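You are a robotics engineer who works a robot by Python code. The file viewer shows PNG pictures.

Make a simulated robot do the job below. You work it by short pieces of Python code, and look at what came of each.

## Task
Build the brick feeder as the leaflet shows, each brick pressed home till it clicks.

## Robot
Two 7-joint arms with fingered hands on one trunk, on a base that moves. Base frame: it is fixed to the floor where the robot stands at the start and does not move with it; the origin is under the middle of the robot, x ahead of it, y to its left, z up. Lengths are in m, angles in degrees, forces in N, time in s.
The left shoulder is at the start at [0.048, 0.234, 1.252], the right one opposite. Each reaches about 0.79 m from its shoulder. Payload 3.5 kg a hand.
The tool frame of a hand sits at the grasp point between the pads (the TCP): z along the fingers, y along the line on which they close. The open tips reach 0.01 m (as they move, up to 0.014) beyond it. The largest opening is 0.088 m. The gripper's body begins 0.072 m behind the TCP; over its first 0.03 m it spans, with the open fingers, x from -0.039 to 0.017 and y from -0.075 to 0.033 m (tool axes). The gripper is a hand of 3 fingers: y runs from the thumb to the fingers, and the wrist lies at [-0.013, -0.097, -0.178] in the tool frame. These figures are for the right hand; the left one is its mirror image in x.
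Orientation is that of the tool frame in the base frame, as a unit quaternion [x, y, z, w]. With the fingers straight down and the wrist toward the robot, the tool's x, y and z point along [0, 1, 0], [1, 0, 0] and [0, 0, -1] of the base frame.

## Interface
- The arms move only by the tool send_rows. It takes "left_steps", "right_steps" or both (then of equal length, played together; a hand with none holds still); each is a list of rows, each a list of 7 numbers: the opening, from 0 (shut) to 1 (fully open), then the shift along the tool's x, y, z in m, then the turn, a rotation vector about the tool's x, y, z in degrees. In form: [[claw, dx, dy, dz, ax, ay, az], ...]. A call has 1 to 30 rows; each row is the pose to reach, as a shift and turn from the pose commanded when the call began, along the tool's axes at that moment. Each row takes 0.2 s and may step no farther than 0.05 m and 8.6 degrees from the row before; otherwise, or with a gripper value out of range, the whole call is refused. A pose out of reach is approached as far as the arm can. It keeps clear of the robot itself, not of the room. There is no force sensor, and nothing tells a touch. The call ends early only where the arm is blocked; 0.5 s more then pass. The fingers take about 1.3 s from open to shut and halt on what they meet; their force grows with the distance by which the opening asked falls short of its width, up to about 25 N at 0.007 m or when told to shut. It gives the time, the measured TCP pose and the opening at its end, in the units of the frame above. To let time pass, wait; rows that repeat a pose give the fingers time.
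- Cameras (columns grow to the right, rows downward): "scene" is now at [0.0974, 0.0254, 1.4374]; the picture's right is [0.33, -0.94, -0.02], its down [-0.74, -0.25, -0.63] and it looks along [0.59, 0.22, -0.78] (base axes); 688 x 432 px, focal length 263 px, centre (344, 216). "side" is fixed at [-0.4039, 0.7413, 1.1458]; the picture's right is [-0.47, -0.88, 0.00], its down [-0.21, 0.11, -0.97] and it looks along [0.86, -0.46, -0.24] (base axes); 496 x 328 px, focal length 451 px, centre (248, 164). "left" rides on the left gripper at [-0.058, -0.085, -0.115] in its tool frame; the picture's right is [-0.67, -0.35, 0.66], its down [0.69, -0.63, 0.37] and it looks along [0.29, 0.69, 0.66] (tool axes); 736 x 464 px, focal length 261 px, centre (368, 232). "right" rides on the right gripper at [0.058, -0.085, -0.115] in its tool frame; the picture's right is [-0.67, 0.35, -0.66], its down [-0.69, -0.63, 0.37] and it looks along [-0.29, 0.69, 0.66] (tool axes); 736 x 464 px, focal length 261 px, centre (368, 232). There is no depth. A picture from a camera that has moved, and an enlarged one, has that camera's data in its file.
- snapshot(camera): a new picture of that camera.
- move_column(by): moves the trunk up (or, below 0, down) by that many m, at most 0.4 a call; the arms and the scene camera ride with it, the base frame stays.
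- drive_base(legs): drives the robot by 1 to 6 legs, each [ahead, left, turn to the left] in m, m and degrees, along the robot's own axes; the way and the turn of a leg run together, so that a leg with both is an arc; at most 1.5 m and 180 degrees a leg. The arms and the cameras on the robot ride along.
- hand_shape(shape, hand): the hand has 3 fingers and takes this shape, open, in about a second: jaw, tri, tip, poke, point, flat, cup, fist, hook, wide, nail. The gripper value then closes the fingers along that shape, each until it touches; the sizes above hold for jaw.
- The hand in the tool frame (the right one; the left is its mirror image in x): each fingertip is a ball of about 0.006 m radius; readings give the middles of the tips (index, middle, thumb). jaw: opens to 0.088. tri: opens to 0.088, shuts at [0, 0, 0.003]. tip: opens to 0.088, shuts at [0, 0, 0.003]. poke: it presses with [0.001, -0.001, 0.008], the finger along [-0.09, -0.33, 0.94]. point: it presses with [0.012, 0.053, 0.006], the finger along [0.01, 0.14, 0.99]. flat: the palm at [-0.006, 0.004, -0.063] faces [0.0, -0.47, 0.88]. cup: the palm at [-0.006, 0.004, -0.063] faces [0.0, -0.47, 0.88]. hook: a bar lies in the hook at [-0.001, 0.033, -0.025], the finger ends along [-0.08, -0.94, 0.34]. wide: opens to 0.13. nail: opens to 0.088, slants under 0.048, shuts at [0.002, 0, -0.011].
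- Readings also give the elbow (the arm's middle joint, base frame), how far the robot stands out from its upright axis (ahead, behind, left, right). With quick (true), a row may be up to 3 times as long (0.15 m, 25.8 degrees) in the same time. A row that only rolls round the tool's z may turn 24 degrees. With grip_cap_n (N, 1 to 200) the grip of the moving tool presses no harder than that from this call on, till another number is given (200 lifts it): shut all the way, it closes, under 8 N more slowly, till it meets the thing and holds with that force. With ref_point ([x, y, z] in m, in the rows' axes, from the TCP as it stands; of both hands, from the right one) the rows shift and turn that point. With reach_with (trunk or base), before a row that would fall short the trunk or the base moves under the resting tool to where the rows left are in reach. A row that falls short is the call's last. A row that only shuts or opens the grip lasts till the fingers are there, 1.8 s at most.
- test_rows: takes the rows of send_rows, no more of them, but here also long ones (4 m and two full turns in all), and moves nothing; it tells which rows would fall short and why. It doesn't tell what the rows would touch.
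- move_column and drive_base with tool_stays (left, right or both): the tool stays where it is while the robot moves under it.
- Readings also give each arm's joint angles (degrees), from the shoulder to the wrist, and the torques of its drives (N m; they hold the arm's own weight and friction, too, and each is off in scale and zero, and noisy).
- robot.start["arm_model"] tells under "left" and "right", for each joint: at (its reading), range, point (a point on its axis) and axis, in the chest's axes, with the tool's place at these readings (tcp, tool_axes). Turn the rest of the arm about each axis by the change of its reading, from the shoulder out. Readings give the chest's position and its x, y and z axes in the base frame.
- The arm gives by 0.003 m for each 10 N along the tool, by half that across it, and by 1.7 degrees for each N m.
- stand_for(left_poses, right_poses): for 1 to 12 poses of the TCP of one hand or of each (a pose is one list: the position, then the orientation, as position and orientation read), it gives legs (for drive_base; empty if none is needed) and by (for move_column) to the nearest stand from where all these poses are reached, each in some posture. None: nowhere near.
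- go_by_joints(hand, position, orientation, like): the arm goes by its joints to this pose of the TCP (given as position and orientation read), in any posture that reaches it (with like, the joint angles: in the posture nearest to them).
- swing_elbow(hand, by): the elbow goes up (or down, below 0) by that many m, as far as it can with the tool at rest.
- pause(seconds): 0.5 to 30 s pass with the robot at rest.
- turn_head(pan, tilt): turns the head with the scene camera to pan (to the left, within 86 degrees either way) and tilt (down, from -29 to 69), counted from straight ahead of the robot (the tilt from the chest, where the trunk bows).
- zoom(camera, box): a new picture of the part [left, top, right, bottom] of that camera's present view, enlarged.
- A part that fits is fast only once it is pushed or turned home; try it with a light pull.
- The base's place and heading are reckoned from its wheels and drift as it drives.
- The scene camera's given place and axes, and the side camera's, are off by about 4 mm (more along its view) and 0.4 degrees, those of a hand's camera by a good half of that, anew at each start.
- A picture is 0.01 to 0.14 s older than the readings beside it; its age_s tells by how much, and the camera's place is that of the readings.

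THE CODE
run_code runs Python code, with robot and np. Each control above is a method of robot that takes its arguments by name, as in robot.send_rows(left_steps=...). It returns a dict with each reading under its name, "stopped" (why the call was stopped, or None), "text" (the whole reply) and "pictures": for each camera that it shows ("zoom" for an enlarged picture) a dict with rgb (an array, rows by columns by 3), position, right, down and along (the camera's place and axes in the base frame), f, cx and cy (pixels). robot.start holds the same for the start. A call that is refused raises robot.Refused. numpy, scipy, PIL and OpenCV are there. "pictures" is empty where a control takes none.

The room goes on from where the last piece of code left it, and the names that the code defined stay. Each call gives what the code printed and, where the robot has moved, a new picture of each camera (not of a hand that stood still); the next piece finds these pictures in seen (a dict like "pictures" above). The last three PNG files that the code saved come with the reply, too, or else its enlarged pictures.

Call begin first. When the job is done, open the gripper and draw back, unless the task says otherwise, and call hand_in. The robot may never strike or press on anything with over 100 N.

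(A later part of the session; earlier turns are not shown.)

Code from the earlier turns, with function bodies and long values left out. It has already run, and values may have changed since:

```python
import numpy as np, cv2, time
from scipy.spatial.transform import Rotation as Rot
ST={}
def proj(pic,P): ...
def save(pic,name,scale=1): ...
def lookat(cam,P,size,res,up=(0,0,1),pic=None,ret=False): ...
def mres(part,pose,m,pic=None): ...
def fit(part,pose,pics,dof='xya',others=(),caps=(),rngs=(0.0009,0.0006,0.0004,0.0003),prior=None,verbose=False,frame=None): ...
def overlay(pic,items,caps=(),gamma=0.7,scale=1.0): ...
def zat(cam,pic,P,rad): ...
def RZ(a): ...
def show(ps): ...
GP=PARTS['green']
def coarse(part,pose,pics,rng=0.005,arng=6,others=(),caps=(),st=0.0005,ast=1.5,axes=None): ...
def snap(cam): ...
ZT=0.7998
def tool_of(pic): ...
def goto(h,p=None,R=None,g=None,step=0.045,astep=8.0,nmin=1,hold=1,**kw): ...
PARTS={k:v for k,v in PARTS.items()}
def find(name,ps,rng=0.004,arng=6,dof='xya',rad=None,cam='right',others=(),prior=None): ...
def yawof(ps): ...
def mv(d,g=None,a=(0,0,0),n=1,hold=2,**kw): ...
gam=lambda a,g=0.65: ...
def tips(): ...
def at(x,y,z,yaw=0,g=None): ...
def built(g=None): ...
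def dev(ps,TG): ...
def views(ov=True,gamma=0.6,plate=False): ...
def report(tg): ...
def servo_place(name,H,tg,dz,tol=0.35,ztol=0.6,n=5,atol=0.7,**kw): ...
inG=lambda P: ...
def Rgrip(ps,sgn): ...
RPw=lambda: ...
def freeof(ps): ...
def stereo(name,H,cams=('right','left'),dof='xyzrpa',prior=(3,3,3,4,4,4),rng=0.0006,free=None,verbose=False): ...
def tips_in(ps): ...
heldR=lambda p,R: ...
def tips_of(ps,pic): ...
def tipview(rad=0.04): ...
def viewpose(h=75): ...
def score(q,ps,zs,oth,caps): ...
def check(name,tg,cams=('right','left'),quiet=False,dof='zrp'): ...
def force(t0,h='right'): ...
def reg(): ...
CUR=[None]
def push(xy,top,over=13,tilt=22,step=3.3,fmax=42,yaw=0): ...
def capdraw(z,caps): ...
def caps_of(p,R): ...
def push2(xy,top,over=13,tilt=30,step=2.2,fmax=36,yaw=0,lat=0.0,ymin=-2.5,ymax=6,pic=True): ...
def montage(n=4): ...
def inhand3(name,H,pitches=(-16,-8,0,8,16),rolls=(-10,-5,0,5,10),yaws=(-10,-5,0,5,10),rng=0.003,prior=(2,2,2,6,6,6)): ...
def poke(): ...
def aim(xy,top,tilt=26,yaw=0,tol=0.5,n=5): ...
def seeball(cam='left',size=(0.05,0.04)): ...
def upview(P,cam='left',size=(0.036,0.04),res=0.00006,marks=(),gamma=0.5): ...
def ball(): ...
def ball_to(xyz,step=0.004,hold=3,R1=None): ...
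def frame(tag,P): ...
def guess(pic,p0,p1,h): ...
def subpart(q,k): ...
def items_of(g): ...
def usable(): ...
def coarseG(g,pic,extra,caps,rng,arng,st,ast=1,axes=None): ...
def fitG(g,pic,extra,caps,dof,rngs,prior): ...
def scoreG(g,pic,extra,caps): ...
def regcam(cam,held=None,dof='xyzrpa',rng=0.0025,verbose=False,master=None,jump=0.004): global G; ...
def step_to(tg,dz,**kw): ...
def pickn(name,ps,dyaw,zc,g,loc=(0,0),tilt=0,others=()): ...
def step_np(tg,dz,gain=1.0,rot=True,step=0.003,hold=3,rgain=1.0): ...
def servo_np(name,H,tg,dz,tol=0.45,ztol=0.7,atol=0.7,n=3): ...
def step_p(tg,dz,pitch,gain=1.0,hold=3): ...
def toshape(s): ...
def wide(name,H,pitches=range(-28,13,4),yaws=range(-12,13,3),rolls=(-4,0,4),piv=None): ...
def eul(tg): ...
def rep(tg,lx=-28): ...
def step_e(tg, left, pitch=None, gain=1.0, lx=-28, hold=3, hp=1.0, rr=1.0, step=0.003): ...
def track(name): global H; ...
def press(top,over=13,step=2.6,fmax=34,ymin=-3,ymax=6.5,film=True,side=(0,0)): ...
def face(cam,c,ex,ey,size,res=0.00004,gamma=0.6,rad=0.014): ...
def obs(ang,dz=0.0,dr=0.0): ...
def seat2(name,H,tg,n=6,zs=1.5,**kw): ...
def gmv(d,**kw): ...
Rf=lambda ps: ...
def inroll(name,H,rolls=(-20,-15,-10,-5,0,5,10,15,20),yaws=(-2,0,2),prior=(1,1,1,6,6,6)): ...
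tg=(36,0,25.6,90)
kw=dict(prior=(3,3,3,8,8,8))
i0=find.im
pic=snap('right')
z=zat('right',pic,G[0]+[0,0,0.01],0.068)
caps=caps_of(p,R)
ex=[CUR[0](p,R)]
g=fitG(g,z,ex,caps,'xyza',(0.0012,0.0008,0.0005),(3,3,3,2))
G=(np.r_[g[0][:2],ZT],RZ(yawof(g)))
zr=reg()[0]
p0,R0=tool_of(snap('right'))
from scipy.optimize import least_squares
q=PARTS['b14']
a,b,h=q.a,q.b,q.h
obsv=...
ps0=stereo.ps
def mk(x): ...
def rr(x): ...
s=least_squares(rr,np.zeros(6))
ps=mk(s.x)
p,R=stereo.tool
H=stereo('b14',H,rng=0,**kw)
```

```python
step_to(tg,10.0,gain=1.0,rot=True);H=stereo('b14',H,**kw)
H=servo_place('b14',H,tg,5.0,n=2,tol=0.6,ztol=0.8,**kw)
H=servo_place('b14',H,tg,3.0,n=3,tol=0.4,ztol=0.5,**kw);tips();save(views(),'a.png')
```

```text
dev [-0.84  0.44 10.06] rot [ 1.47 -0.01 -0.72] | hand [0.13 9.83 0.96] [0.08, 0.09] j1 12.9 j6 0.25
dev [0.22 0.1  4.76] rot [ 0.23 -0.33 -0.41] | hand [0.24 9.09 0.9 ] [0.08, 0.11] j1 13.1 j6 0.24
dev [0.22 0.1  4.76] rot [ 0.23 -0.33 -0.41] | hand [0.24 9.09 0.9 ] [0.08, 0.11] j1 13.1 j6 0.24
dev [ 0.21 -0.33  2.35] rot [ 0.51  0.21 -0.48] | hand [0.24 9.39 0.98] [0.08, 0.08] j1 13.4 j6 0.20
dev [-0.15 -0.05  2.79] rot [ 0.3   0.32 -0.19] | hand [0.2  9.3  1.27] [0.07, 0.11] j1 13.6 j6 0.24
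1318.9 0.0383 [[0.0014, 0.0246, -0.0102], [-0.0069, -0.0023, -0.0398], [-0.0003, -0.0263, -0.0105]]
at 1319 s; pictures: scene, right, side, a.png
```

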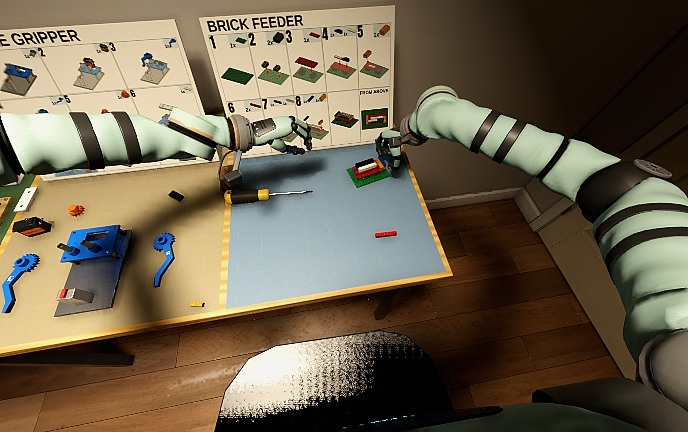

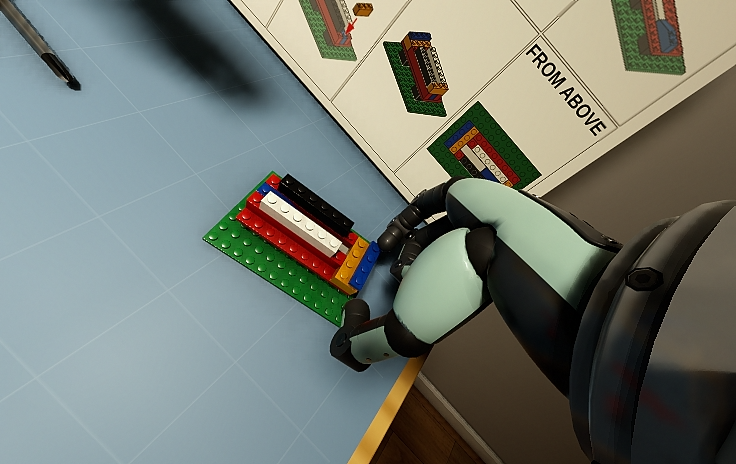

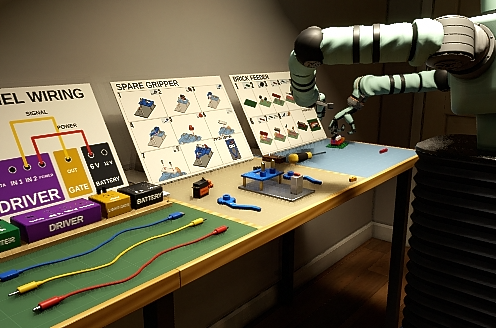

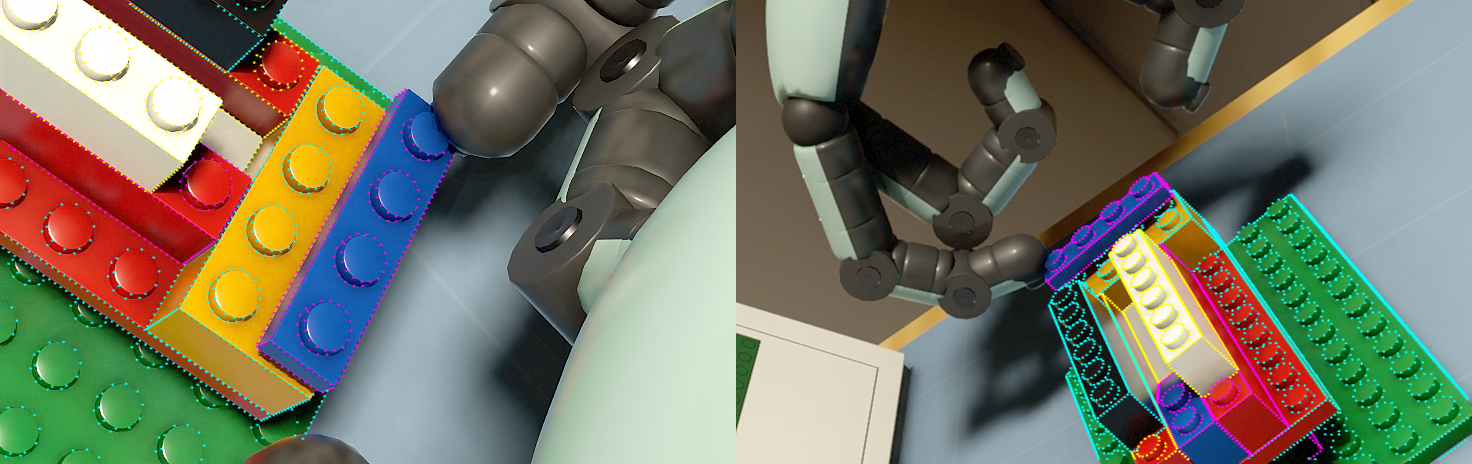

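```python
H,ok=seat2('b14',H,tg,zs=1.5,**kw);print(ok);tips();save(views(),'a.png')
```

```text
dev [0.04 0.04 1.62] rot [ 1.24 -0.12  0.2 ] | hand [0.07 9.71 1.72] [0.08, 0.09] j1 13.4 j6 0.26
dev [0.1  0.01 1.84] rot [ 2.06 -1.04 -0.12] | hand [0.2  9.18 0.86] [0.07, 0.08] j1 13.4 j6 0.22
dev [0.07 0.03 1.68] rot [-1.8  -0.14 -0.03] | hand [0.31 8.94 0.74] [0.08, 0.07] j1 12.8 j6 0.17
dev [0.04 0.03 2.13] rot [-4.14  0.8  -0.07] | hand [ 0.56  8.97 -0.1 ] [0.09, 0.08] j1 12.4 j6 0.17
dev [0.15 0.03 2.39] rot [-5.87  0.6   0.32] | hand [ 0.47  8.68 -0.68] [0.09, 0.08] j1 12.6 j6 0.20
dev [0.16 0.08 3.03] rot [-9.54  1.12  0.33] | hand [ 0.68  8.46 -2.1 ] [0.1, 0.09] j1 11.7 j6 -0.03
False
1324.8 0.0392 [[0.0007, 0.0242, -0.0107], [-0.0069, -0.0023, -0.0398], [-0.0003, -0.0263, -0.0105]]
at 1325 s; pictures: scene, right, side, a.png
```

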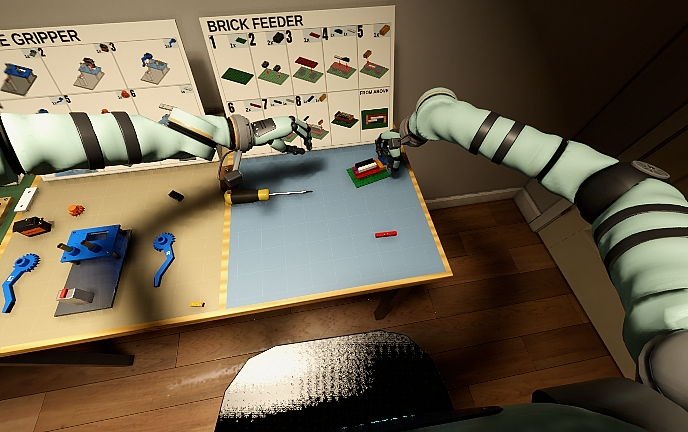

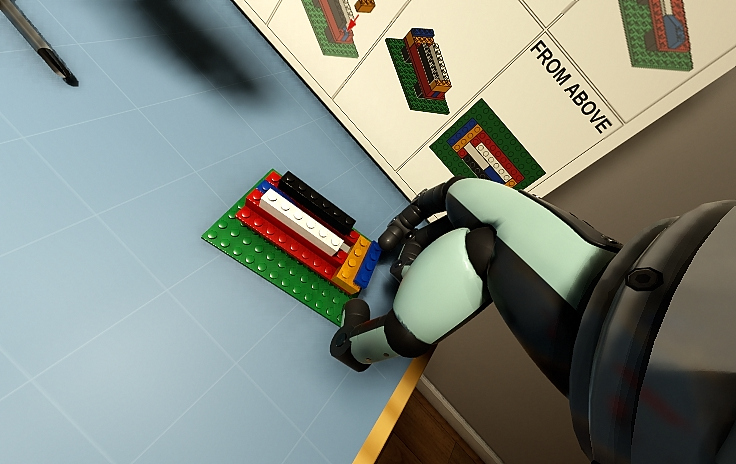

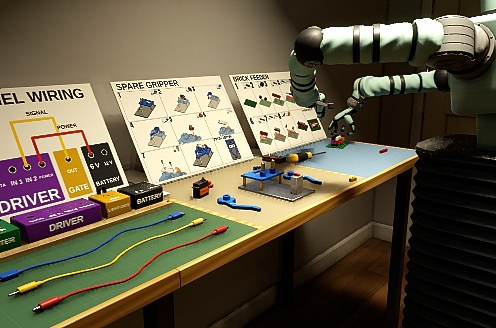

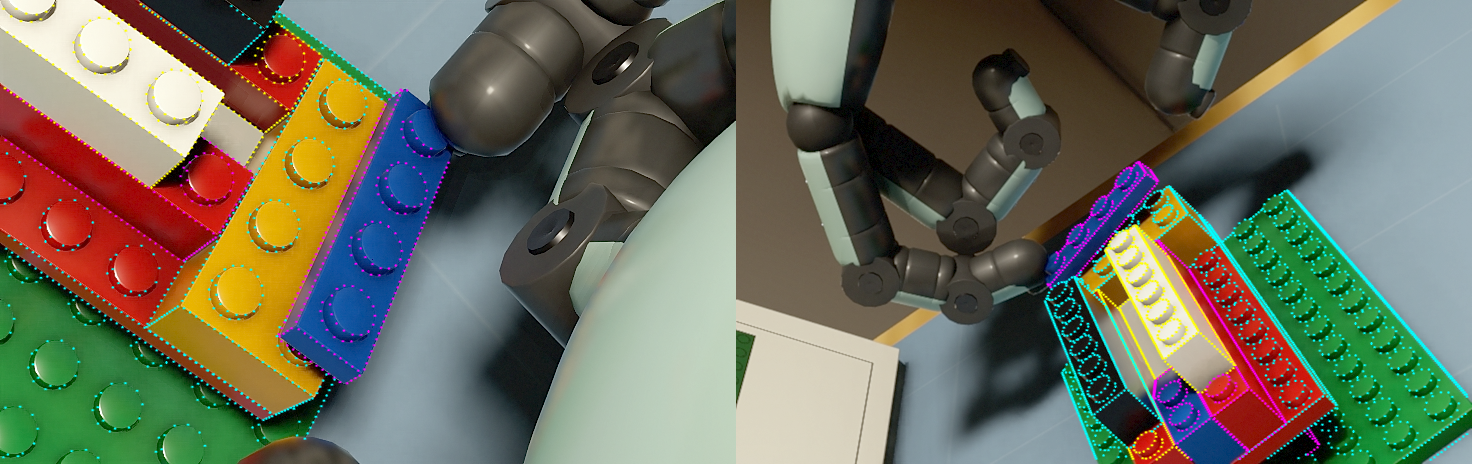

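```python
def free_rel(): return stereo.rel
for i in range(3):
    gmv([0,0,0.8],hold=2)
    H=stereo('b14',H,free=stereo.rel,rng=0.0009,**kw);d,a=report(tg);print(show(G))
    if a[0]>-1.2: break
tips();save(views(),'a.png')
```

```text
base now uvz [ 715.31 -622.35  799.8 ] yaw -73.86 pitch 0.00 roll 0.00
dev [0.13 0.09 3.18] rot [-10.47   1.06   0.26] | hand [ 0.66  8.38 -1.53] [0.1, 0.08] j1 12.8 j6 0.06
uvz [ 715.31 -622.35  799.8 ] yaw -73.86 pitch 0.00 roll 0.00
dev [0.12 0.1  3.06] rot [-9.64  0.32  0.25] | hand [ 0.51  9.01 -1.35] [0.1, 0.1] j1 13.5 j6 0.23
uvz [ 715.31 -622.35  799.8 ] yaw -73.86 pitch 0.00 roll 0.00
dev [0.1  0.06 2.88] rot [-8.34 -0.54  0.23] | hand [ 0.6   8.61 -0.72] [0.09, 0.1] j1 13.7 j6 0.18
uvz [ 715.31 -622.35  799.8 ] yaw -73.86 pitch 0.00 roll 0.00
1327.1 0.0386 [[0.0008, 0.0249, -0.0108], [-0.0069, -0.0023, -0.0398], [-0.0003, -0.0263, -0.0105]]
at 1327 s; pictures: scene, side, a.png
```

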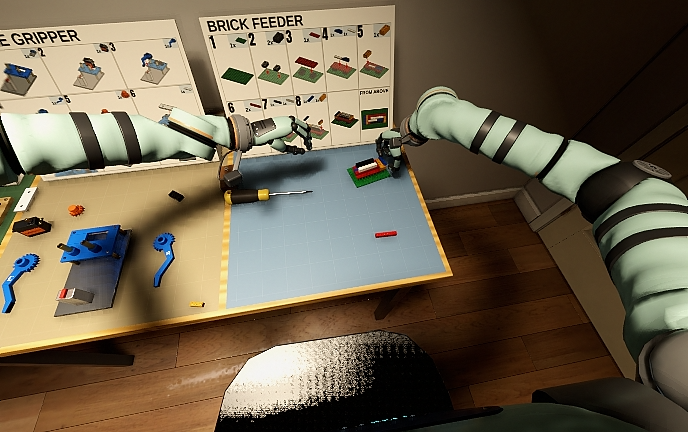

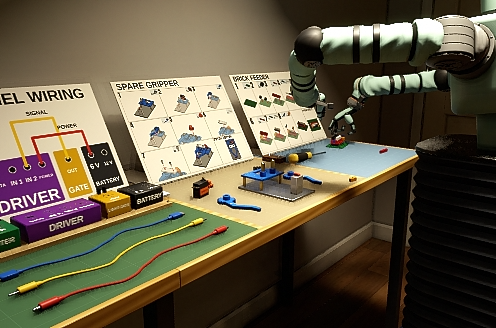

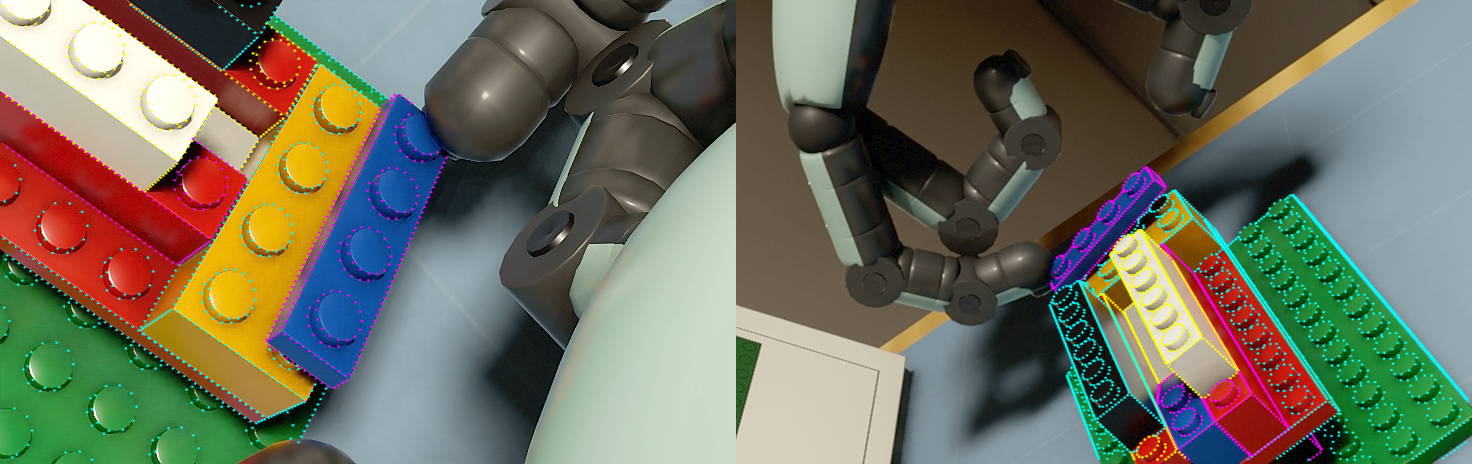

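```python
for i in range(4):
    gmv([0,0,0.7],hold=2)
    H=stereo('b14',H,free=stereo.rel,rng=0.0009,**kw);d,a=report(tg)
    if a[0]>-1.5: break
tips();save(views(),'a.png')
```

```text
base now uvz [ 716.34 -624.64  799.8 ] yaw -74.06 pitch 0.00 roll 0.00
dev [0.62 1.26 0.82] rot [-4.86 -2.38 -2.64] | hand [-0.46 10.6   2.69] [0.08, 0.39] j1 13.6 j6 0.21
dev [ 0.94  0.68 -0.63] rot [ 0.14 -3.33 -0.84] | hand [-1.22 10.58  4.36] [0.12, 0.3] j1 13.6 j6 0.24
1328.6 0.0388 [[-0.0005, 0.0249, -0.0096], [-0.0069, -0.0023, -0.0398], [-0.0003, -0.0263, -0.0105]]
at 1329 s; pictures: scene, side, a.png
```

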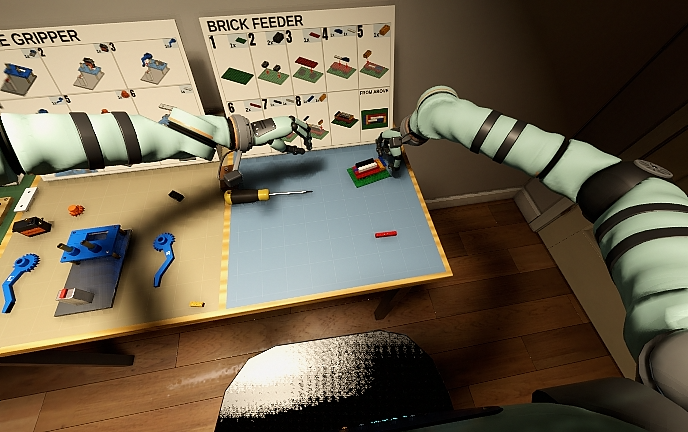

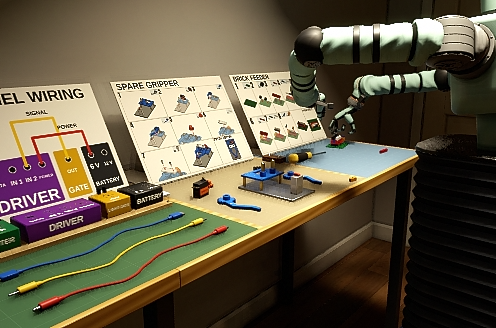

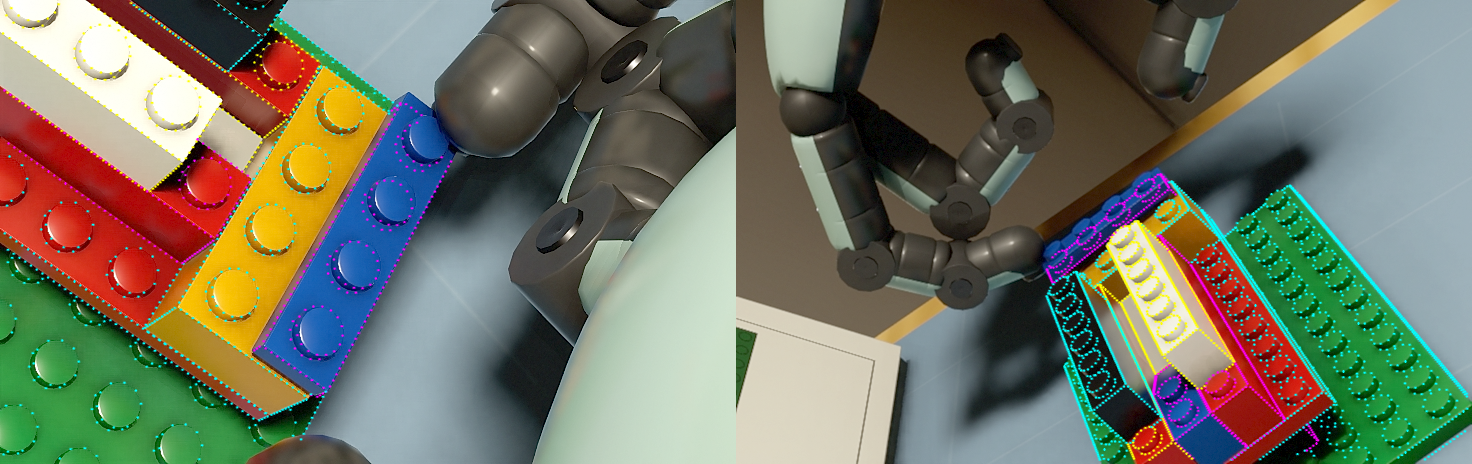

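```python
def refit(name,tg,dzs=(1,1.7,2.4,3.1),pit=(-6,-3,0,3,6),prior=(3,3,3,8,8,8)):
    q=PARTS[name];zs=stereo.zs;caps=stereo.caps;oth=[(GP,G)]+built();res=[];p,R=stereo.tool
    for dz in dzs:
        for a in pit:
            for dx in(-0.6,0,0.6):
                for dy in(-0.6,0,0.6):
                    T0=at(tg[0]+dx,tg[1]+dy,tg[2]+dz,tg[3]);g=(T0[0],G[1]*Rot.from_euler('x',a,degrees=True)*G[1].inv()*T0[1]);res.append((score(q,g,zs,oth,caps),g))
    res.sort(key=lambda t:-t[0]);best=(-1,None)
    for s,g in res[:4]:
        g=fit(q,g,zs,'xyzrpa',others=oth,caps=caps,rngs=(0.0007,0.0005,0.0004,0.0003),prior=prior,frame=G[1]);s=score(q,g,zs,oth,caps)
        if s>best[0]: best=(s,g,[round(float(np.median(abs(mres(q,g,m)))/m['k']),2) for m in fit.ms])
    g=best[1];stereo.ps=g;stereo.q=best[2];stereo.items=[(q,g)]+oth;stereo.rel=(G[1].inv().apply(g[0]-G[0]),G[1].inv()*g[1])
    return (R.inv().apply(g[0]-p),R.inv()*g[1])
H=refit('b14',tg);report(tg);save(views(),'a.png')
```

```text
dev [0.09 0.03 1.98] rot [ 2.85 -0.78 -0.09] | hand [0.05 9.47 2.1 ] [0.07, 0.08] j1 13.6 j6 0.24
at 1329 s; pictures: a.png
```

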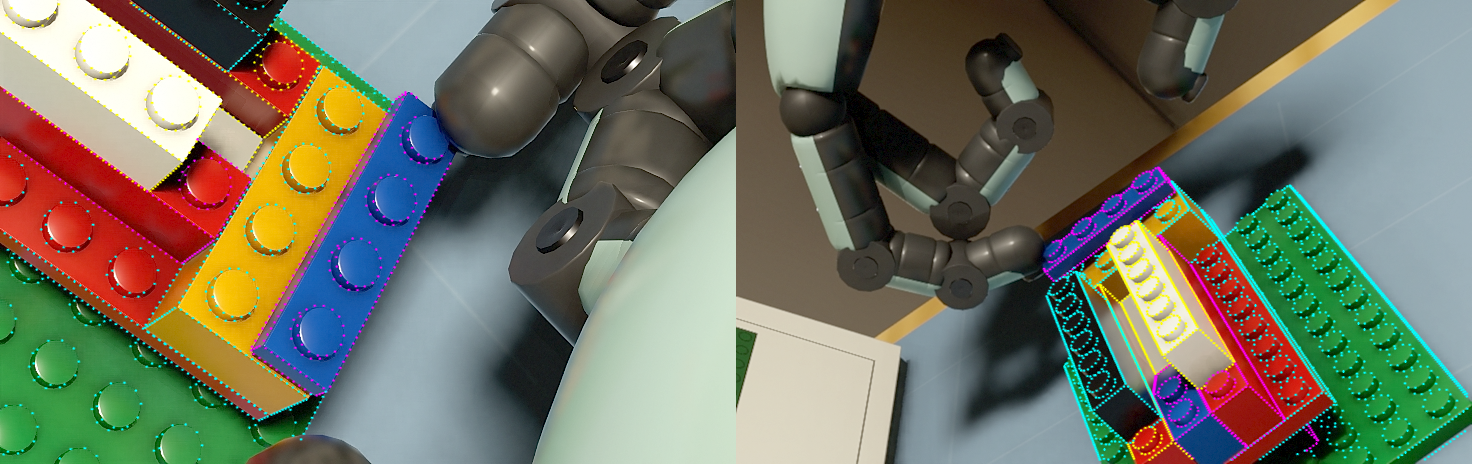

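```python
def look2(name,tg,**k):
    global H
    stereo(name,H,free=stereo.rel,rng=0,**kw);H=refit(name,tg,**k);d,a=report(tg);print('   ',show(G));return d,a
gmv([0,0,-1.2],hold=2);d,a=look2('b14',tg)
if a[0]>1.2: gmv([0,0,-0.7],hold=2);d,a=look2('b14',tg)
for i in range(3):
    gmv([0,1.3,0],hold=2);d,a=look2('b14',tg)
    if abs(d[1])>0.6 or abs(a[0])>4: break
tips();save(views(),'a.png')
```

```text
dev [-0.22 -0.07  1.6 ] rot [ 0.53 -0.06  1.08] | hand [0.01 8.66 0.8 ] [0.07, 0.09] j1 12.8 j6 0.23
    uvz [ 716.34 -624.64  799.8 ] yaw -74.06 pitch 0.00 roll 0.00
dev [0.39 1.91 1.97] rot [-2.15 -0.69  0.79] | hand [-0.    9.55  0.79] [0.08, 0.08] j1 13.3 j6 0.23
    uvz [ 716.34 -624.64  799.8 ] yaw -74.06 pitch 0.00 roll 0.00
1330.5 0.0392 [[0.0, 0.0256, -0.0097], [-0.0069, -0.0023, -0.0398], [-0.0003, -0.0263, -0.0105]]
at 1331 s; pictures: scene, side, a.png
```

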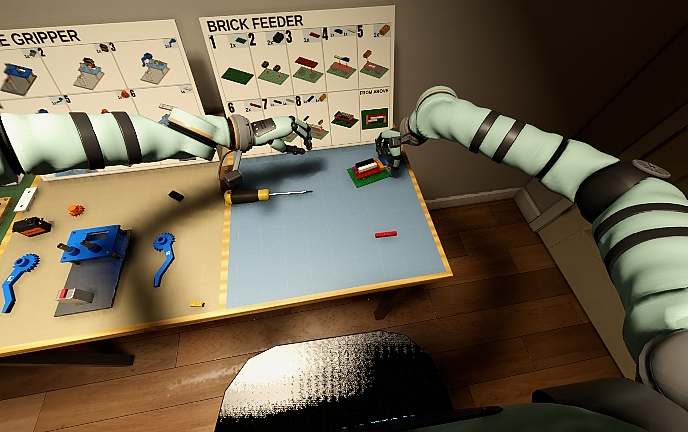

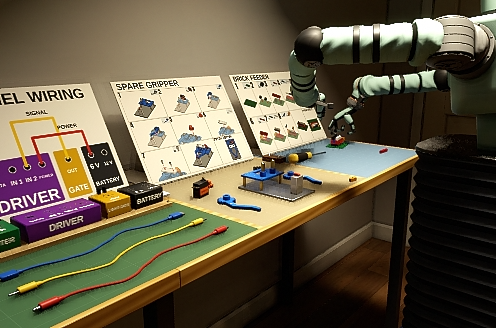

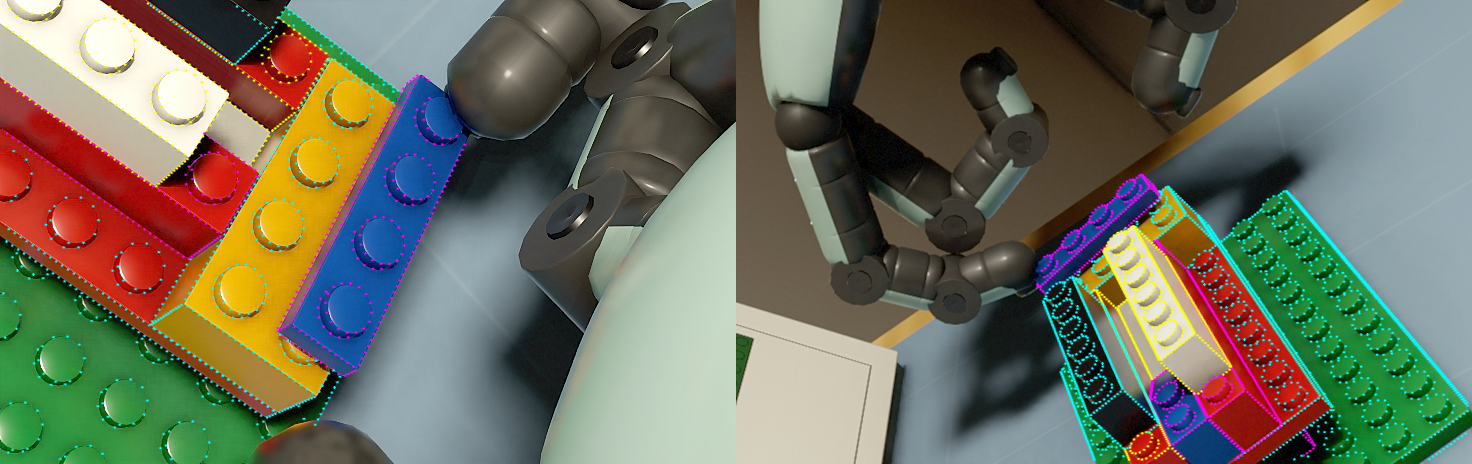

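```python
def lookh(name,tg,**k):
    global H
    H=stereo(name,H,rng=0.0006,**kw)
    if max(stereo.q)>0.16: H=refit(name,tg,**k)
    d,a=report(tg);print('   ',show(G));return d,a
gmv([0,0,1.6],hold=2);d,a=lookh('b14',tg,dzs=(2,2.6,3.2,3.8))
for i in range(4):
    if np.hypot(*d[:2])<0.3 and abs(a[2])<0.7: break
    step_to(tg,2.9,gain=0.8,rot=abs(a[2])>0.6);d,a=lookh('b14',tg)
save(views(),'a.png')
```

```text
dev [0.01 1.51 3.1 ] rot [ 1.53 -0.2   0.24] | hand [0.14 8.82 1.24] [0.07, 0.11] j1 13.3 j6 0.22
    uvz [ 716.34 -624.64  799.8 ] yaw -74.06 pitch 0.00 roll 0.00
dev [-0.31  1.04  2.29] rot [ 2.78 -0.03  0.2 ] | hand [0.06 9.32 2.24] [0.07, 0.13] j1 13.6 j6 0.22
    uvz [ 716.34 -624.64  799.8 ] yaw -74.06 pitch 0.00 roll 0.00
dev [-0.55  0.1   3.66] rot [ 1.86 -0.58 -0.22] | hand [0.24 8.98 1.18] [0.06, 0.11] j1 13.4 j6 0.25
    uvz [ 716.34 -624.64  799.8 ] yaw -74.06 pitch 0.00 roll 0.00
dev [-0.01 -1.02  2.01] rot [ 2.59 -1.02 -0.44] | hand [0.12 9.28 2.14] [0.06, 0.08] j1 13.6 j6 0.24
    uvz [ 716.34 -624.64  799.8 ] yaw -74.06 pitch 0.00 roll 0.00
base now uvz [ 715.69 -624.01  799.8 ] yaw -75.56 pitch 0.00 roll 0.00
dev [-0.57  1.75  3.76] rot [ 0.98 -1.03  0.27] | hand [0.5  8.69 0.85] [0.07, 0.11] j1 13.8 j6 0.18
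    uvz [ 715.69 -624.01  799.8 ] yaw -75.56 pitch 0.00 roll 0.00
at 1335 s; pictures: scene, side, a.png
```

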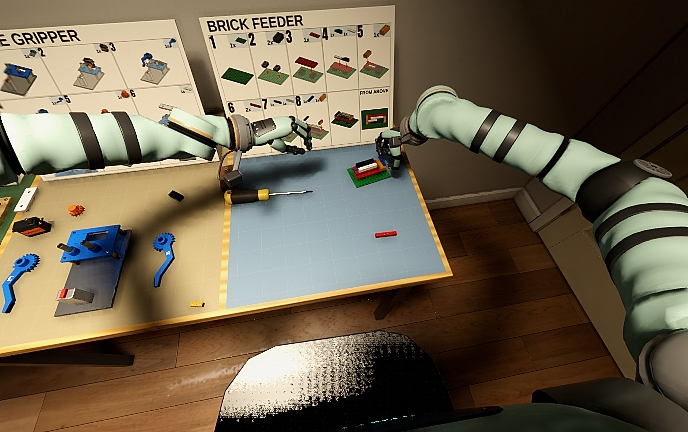

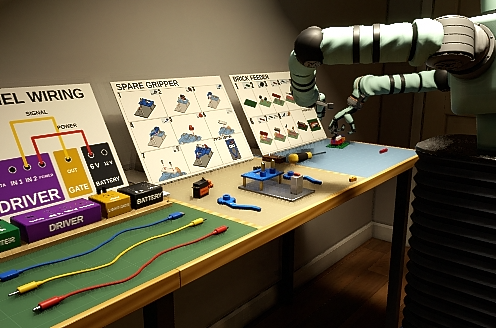

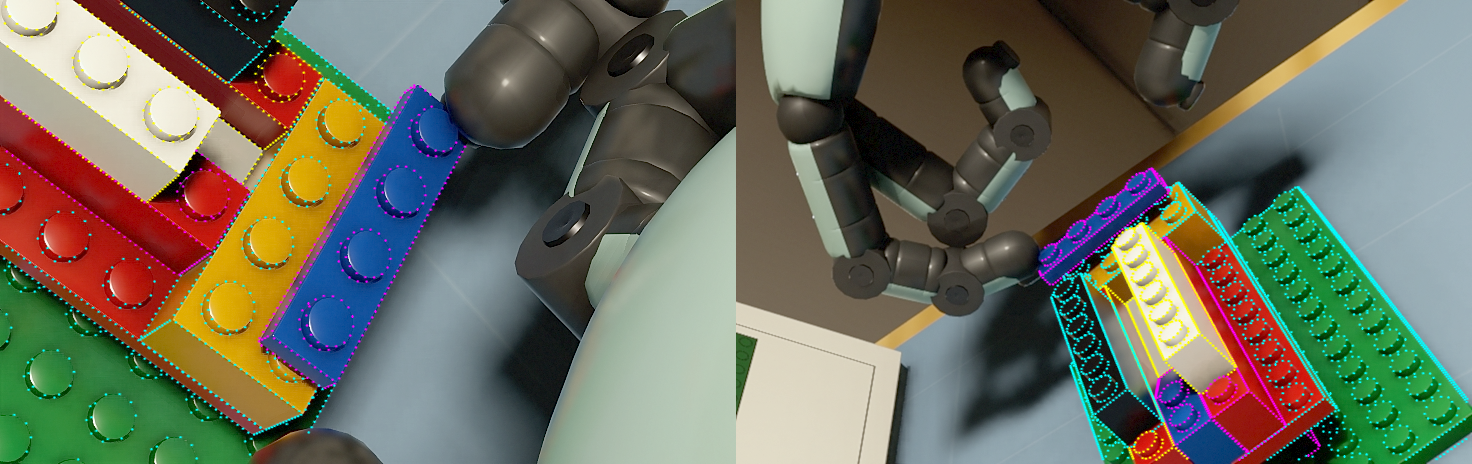

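```python
gmv([0,0,7],n=2,hold=1)
p0,R0=tool_of(snap('right'));Rd=G[1]*Rot.from_euler('x',6.5,degrees=True)*G[1].inv()
pv=p0+R0.apply([0,0.025,-0.008])
goto('right',pv+Rd.apply(p0-pv)+G[1].apply([0,0.004,0.002]),Rd*R0,step=0.004,astep=3,hold=2)
ims=[]
def lv(size=(0.075,0.036),w=900):
    p,R=tool_of(snap('right'));return gam(lookat('left',p+R.apply([0,0,-0.006]),size,size[0]/w),0.55)
ims.append(lv())
mv([0,0,0],g=0.33,hold=2,grip_cap_n=2);tips();ims.append(lv())
save(np.vstack(ims),'a.png')
```

```text
1338.4 0.03 [[0.001, 0.0217, -0.0112], [-0.0059, -0.0031, -0.0415], [0.0017, -0.021, -0.0117]]
at 1339 s; pictures: scene, right, side, a.png
```

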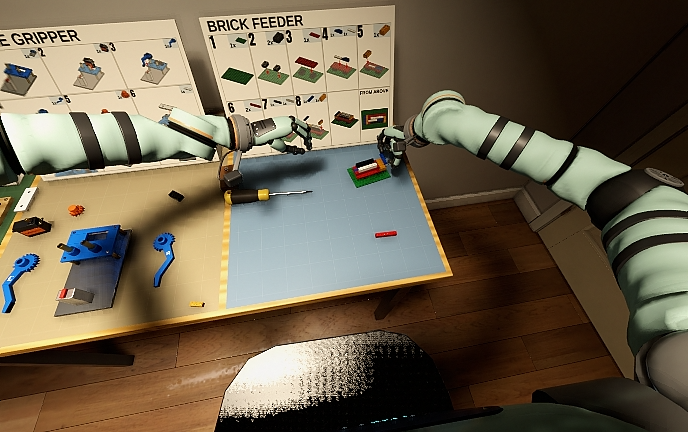

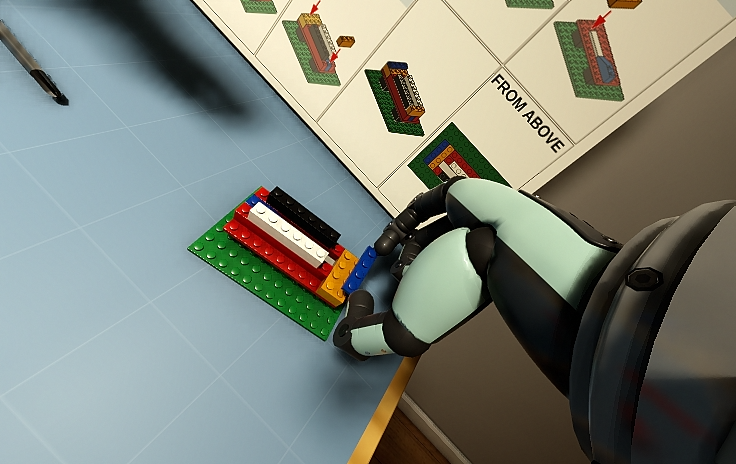

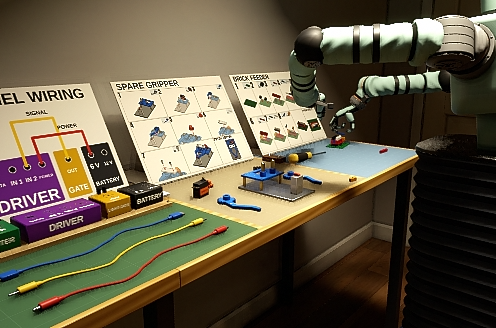

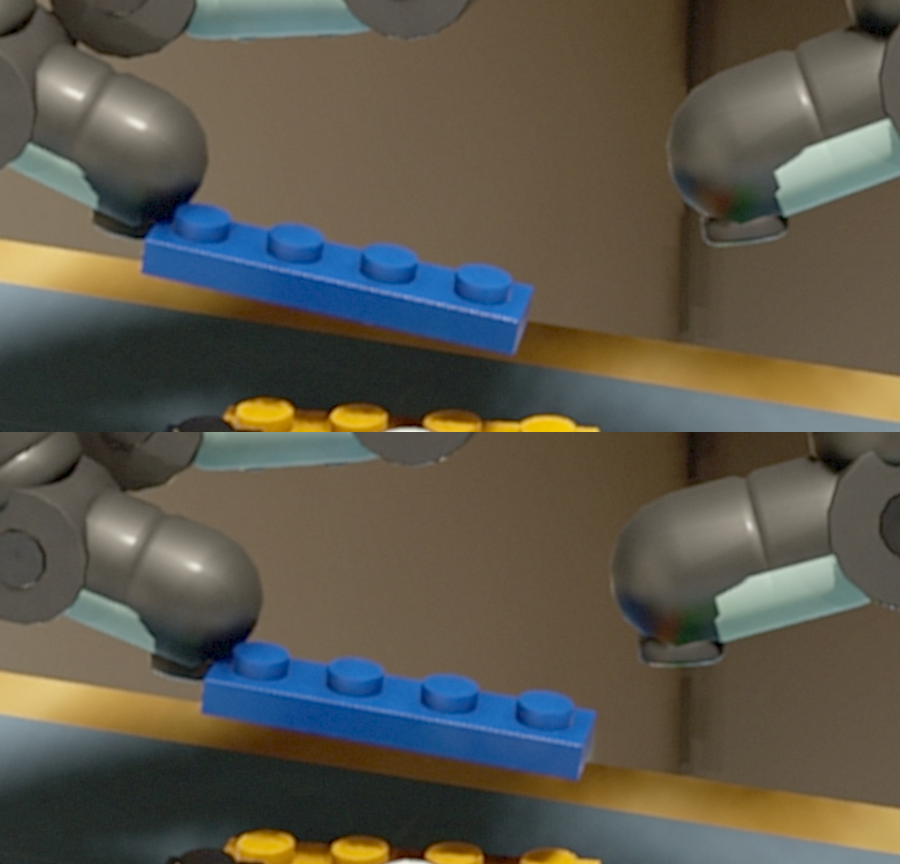

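```python
ims=[]
for g in (0.24,0.15):
    mv([0,0,0],g=g,hold=2,grip_cap_n=2);tips();ims.append(lv())
save(np.vstack(ims),'a.png')
```

```text
1340.2 0.0208 [[0.0023, 0.0163, -0.0105], [-0.007, -0.003, -0.0405], [0.0011, -0.0173, -0.0126]]
1341.5 0.0159 [[0.002, 0.0134, -0.0105], [-0.0066, -0.0028, -0.0426], [0.0016, -0.0141, -0.0113]]
at 1342 s; pictures: scene, right, side, a.png
```

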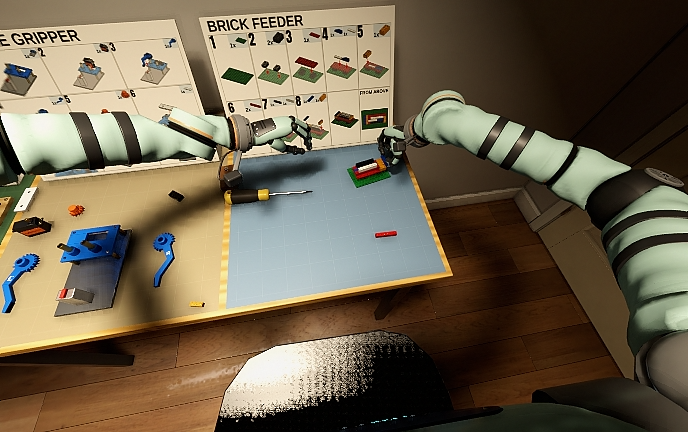

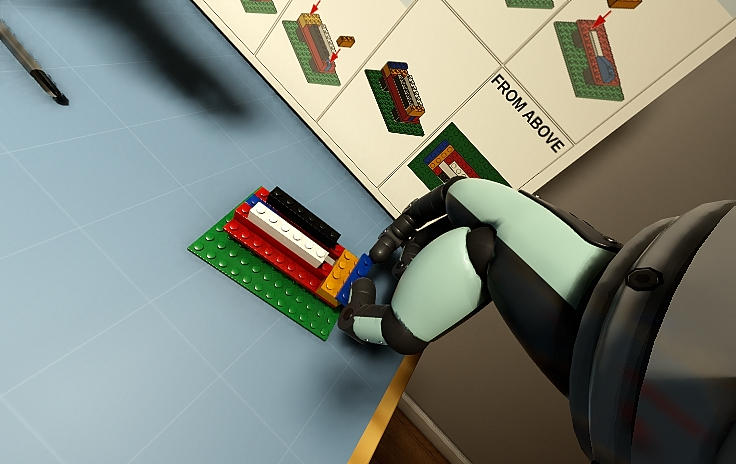

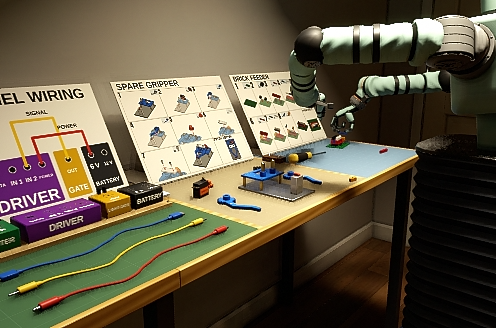

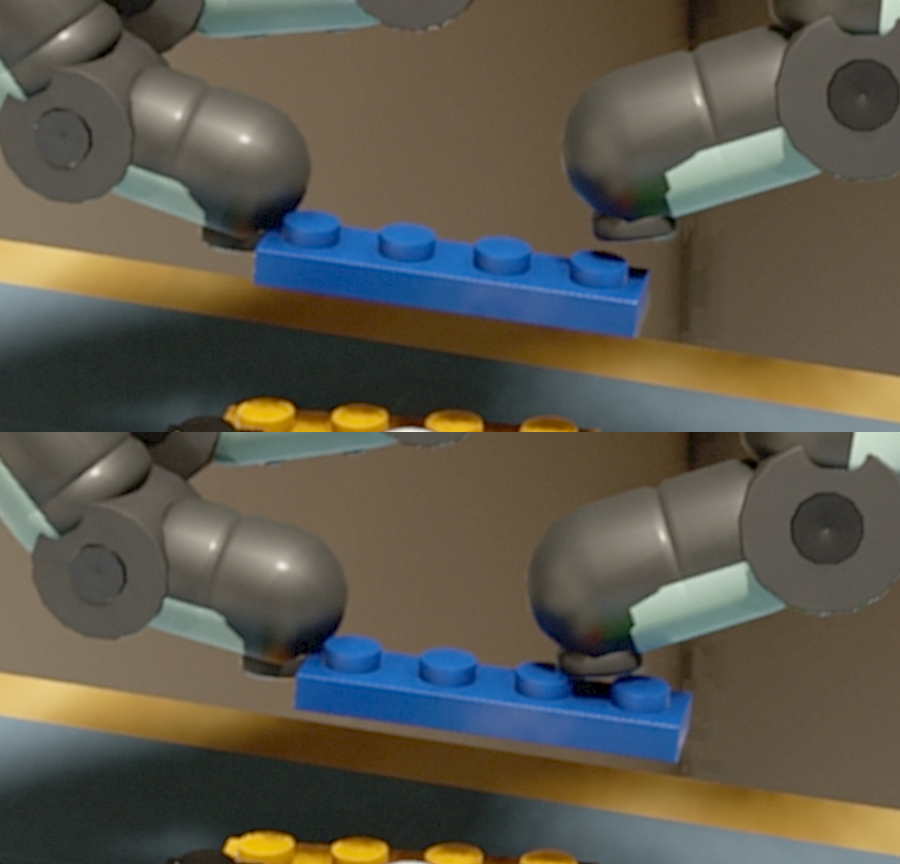

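```python
def refith(name,H0,dx=(-1.5,-.75,0,.75,1.5),dy=np.arange(-2.1,2.2,0.7),dz=np.arange(-2.1,2.2,0.7),pit=(-4,0,4),prior=(3,3,3,8,8,8)):
    q=PARTS[name];zs=stereo.zs;caps=stereo.caps;oth=[(GP,G)]+built();res=[];p,R=stereo.tool
    for a in pit:
        Rr=G[1]*Rot.from_euler('x',a,degrees=True)*G[1].inv()*R*H0[1]
        for x in dx:
            g=(p+R.apply(H0[0]+[x*0.001,0,0]),Rr)
            g1=coarse(q,g,zs,rng=0.0021,arng=0,caps=caps,others=oth,st=0.00042,axes=[R.apply([0,1,0]),R.apply([0,0,1])]);res.append((coarse.score,g1))
    res.sort(key=lambda t:-t[0]);best=(-1,None)
    for s,g in res[:4]:
        g=fit(q,g,zs,'xyzrpa',others=oth,caps=caps,rngs=(0.0007,0.0005,0.0004,0.0003),prior=prior,frame=G[1]);s=score(q,g,zs,oth,caps)
        if s>best[0]: best=(s,g,[round(float(np.median(abs(mres(q,g,m)))/m['k']),2) for m in fit.ms])
    g=best[1];stereo.ps=g;stereo.q=best[2];stereo.items=[(q,g)]+oth;stereo.rel=(G[1].inv().apply(g[0]-G[0]),G[1].inv()*g[1])
    return (R.inv().apply(g[0]-p),R.inv()*g[1])
p0,R0=tool_of(snap('right'))
H=(np.array([0.0012,-0.0035,0.0]),R0.inv()*G[1]*Rot.from_euler('x',2,degrees=True)*RZ(0).inv()*RZ(0)*Rot.from_euler('z',90,degrees=True))
H0=H
stereo('b14',H,rng=0,**kw);H=refith('b14',H0);report(tg);H=stereo('b14',H,rng=0,**kw);report(tg);save(views(),'a.png')
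```

```text
dev [-0.47 -7.19 14.4 ] rot [ 4.17 -0.49 -2.2 ] | hand [ 2.82 -4.49  0.05] [0.08, 0.12] j1 12.9 j6 0.29
dev [-0.46 -7.18 14.39] rot [ 4.13 -0.4  -2.19] | hand [ 2.81 -4.48  0.05] [0.07, 0.14] j1 12.9 j6 0.29
at 1342 s; pictures: a.png
```

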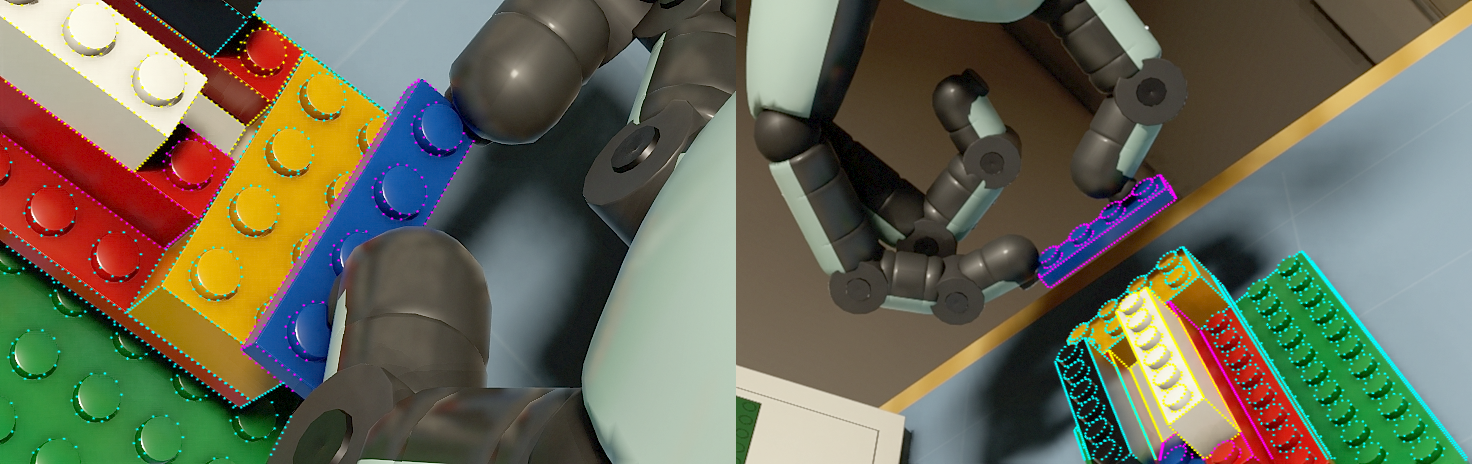

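```python
step_to(tg,10.0,gain=1.0,rot=True);H=stereo('b14',H,**kw)
H=servo_place('b14',H,tg,5.0,n=2,tol=0.6,ztol=0.8,**kw)
H=servo_place('b14',H,tg,3.2,n=4,tol=0.4,ztol=0.7,**kw);tips();save(views(),'a.png')
```

```text
dev [-0.04 -1.81 10.35] rot [-0.01 -1.36 -0.45] | hand [ 3.18 -6.34  0.13] [0.1, 0.14] j1 13.9 j6 0.28
dev [-0.55  1.55  5.07] rot [-0.45  0.33  0.57] | hand [ 3.09 -5.3   0.13] [0.08, 0.14] j1 13.4 j6 0.24
dev [0.18 0.21 5.24] rot [0.15 0.12 0.11] | hand [ 3.12 -5.24  0.11] [0.09, 0.12] j1 13.8 j6 0.23
dev [0.18 0.21 5.24] rot [0.15 0.12 0.11] | hand [ 3.12 -5.24  0.11] [0.09, 0.12] j1 13.8 j6 0.23
dev [-0.47 -0.02  2.28] rot [0.16 1.19 0.21] | hand [ 3.05 -5.17  0.21] [0.06, 0.08] j1 13.9 j6 0.26
dev [-0.09  0.26  3.55] rot [ 0.1  -0.86 -0.33] | hand [ 3.11 -5.24  0.09] [0.08, 0.12] j1 13.3 j6 0.26
1346.6 0.0134 [[0.0017, 0.0132, -0.0102], [-0.0076, -0.0037, -0.04], [0.0022, -0.0135, -0.0128]]
at 1347 s; pictures: scene, right, side, a.png
```

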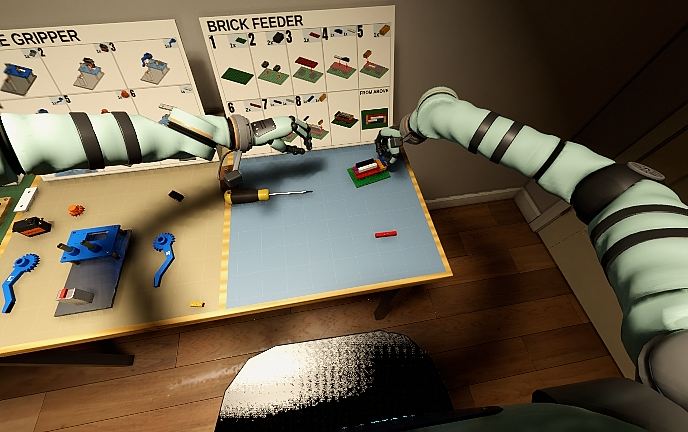

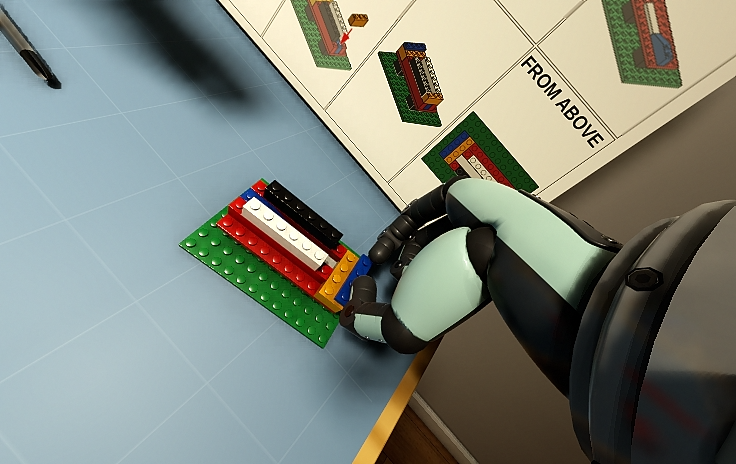

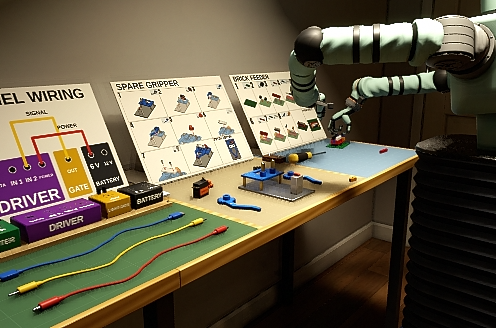

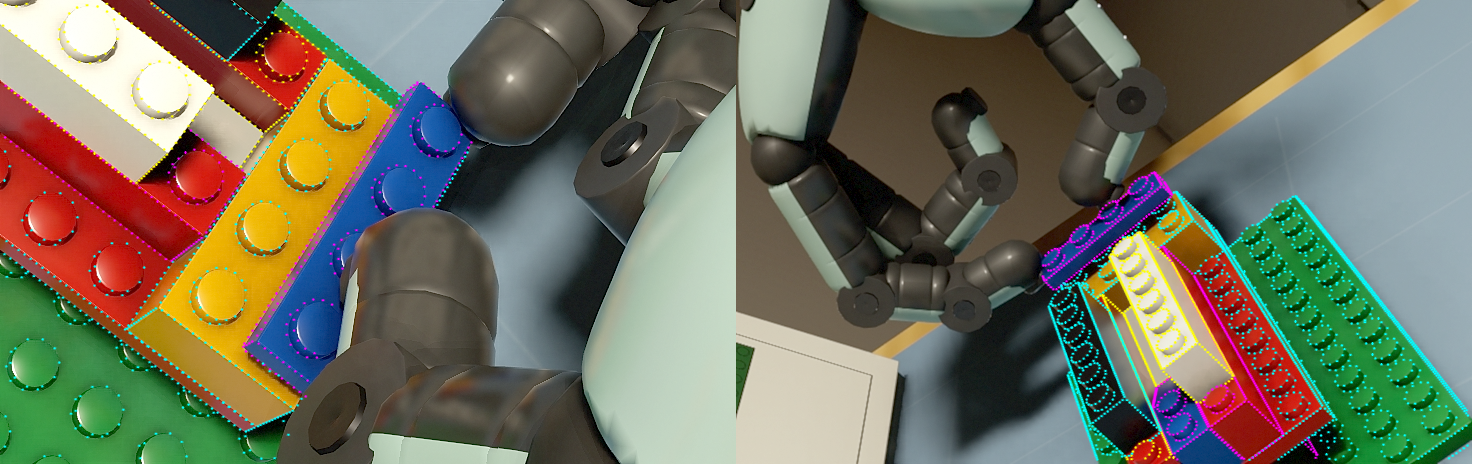

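```python
T0=np.array(ST['right_joint torques'])
H,ok=seat2('b14',H,tg,zs=1.5,**kw);print(ok,force(T0));tips();save(np.vstack([lv(w=900)]),'b.png');save(views(),'a.png')
```

```text
dev [-0.31 -0.55  2.75] rot [ 0.13 -0.35 -0.24] | hand [ 3.09 -5.22  0.11] [0.07, 0.11] j1 13.5 j6 0.26
dev [-0.09 -0.32  1.73] rot [ 0.13 -0.91 -0.16] | hand [ 3.11 -5.41  0.04] [0.06, 0.12] j1 13.3 j6 0.24
base now uvz [ 714.   -623.49  799.8 ] yaw -76.28 pitch 0.00 roll 0.00
dev [-0.08 -0.04  1.74] rot [-0.93 -1.19 -0.98] | hand [ 3.7  -6.39 -0.19] [0.07, 0.13] j1 13.1 j6 0.23
dev [ 0.07 -0.06  1.5 ] rot [-0.14  0.15 -0.16] | hand [ 3.8  -6.58 -0.33] [0.07, 0.1] j1 12.6 j6 0.16
seated, F 1.3
True [-0.5403 -0.6156 -1.3105]
1350.5 0.0124 [[0.0026, 0.0125, -0.0106], [-0.0066, -0.0034, -0.0402], [0.0017, -0.0113, -0.0123]]
at 1351 s; pictures: scene, side, b.png, a.png
```

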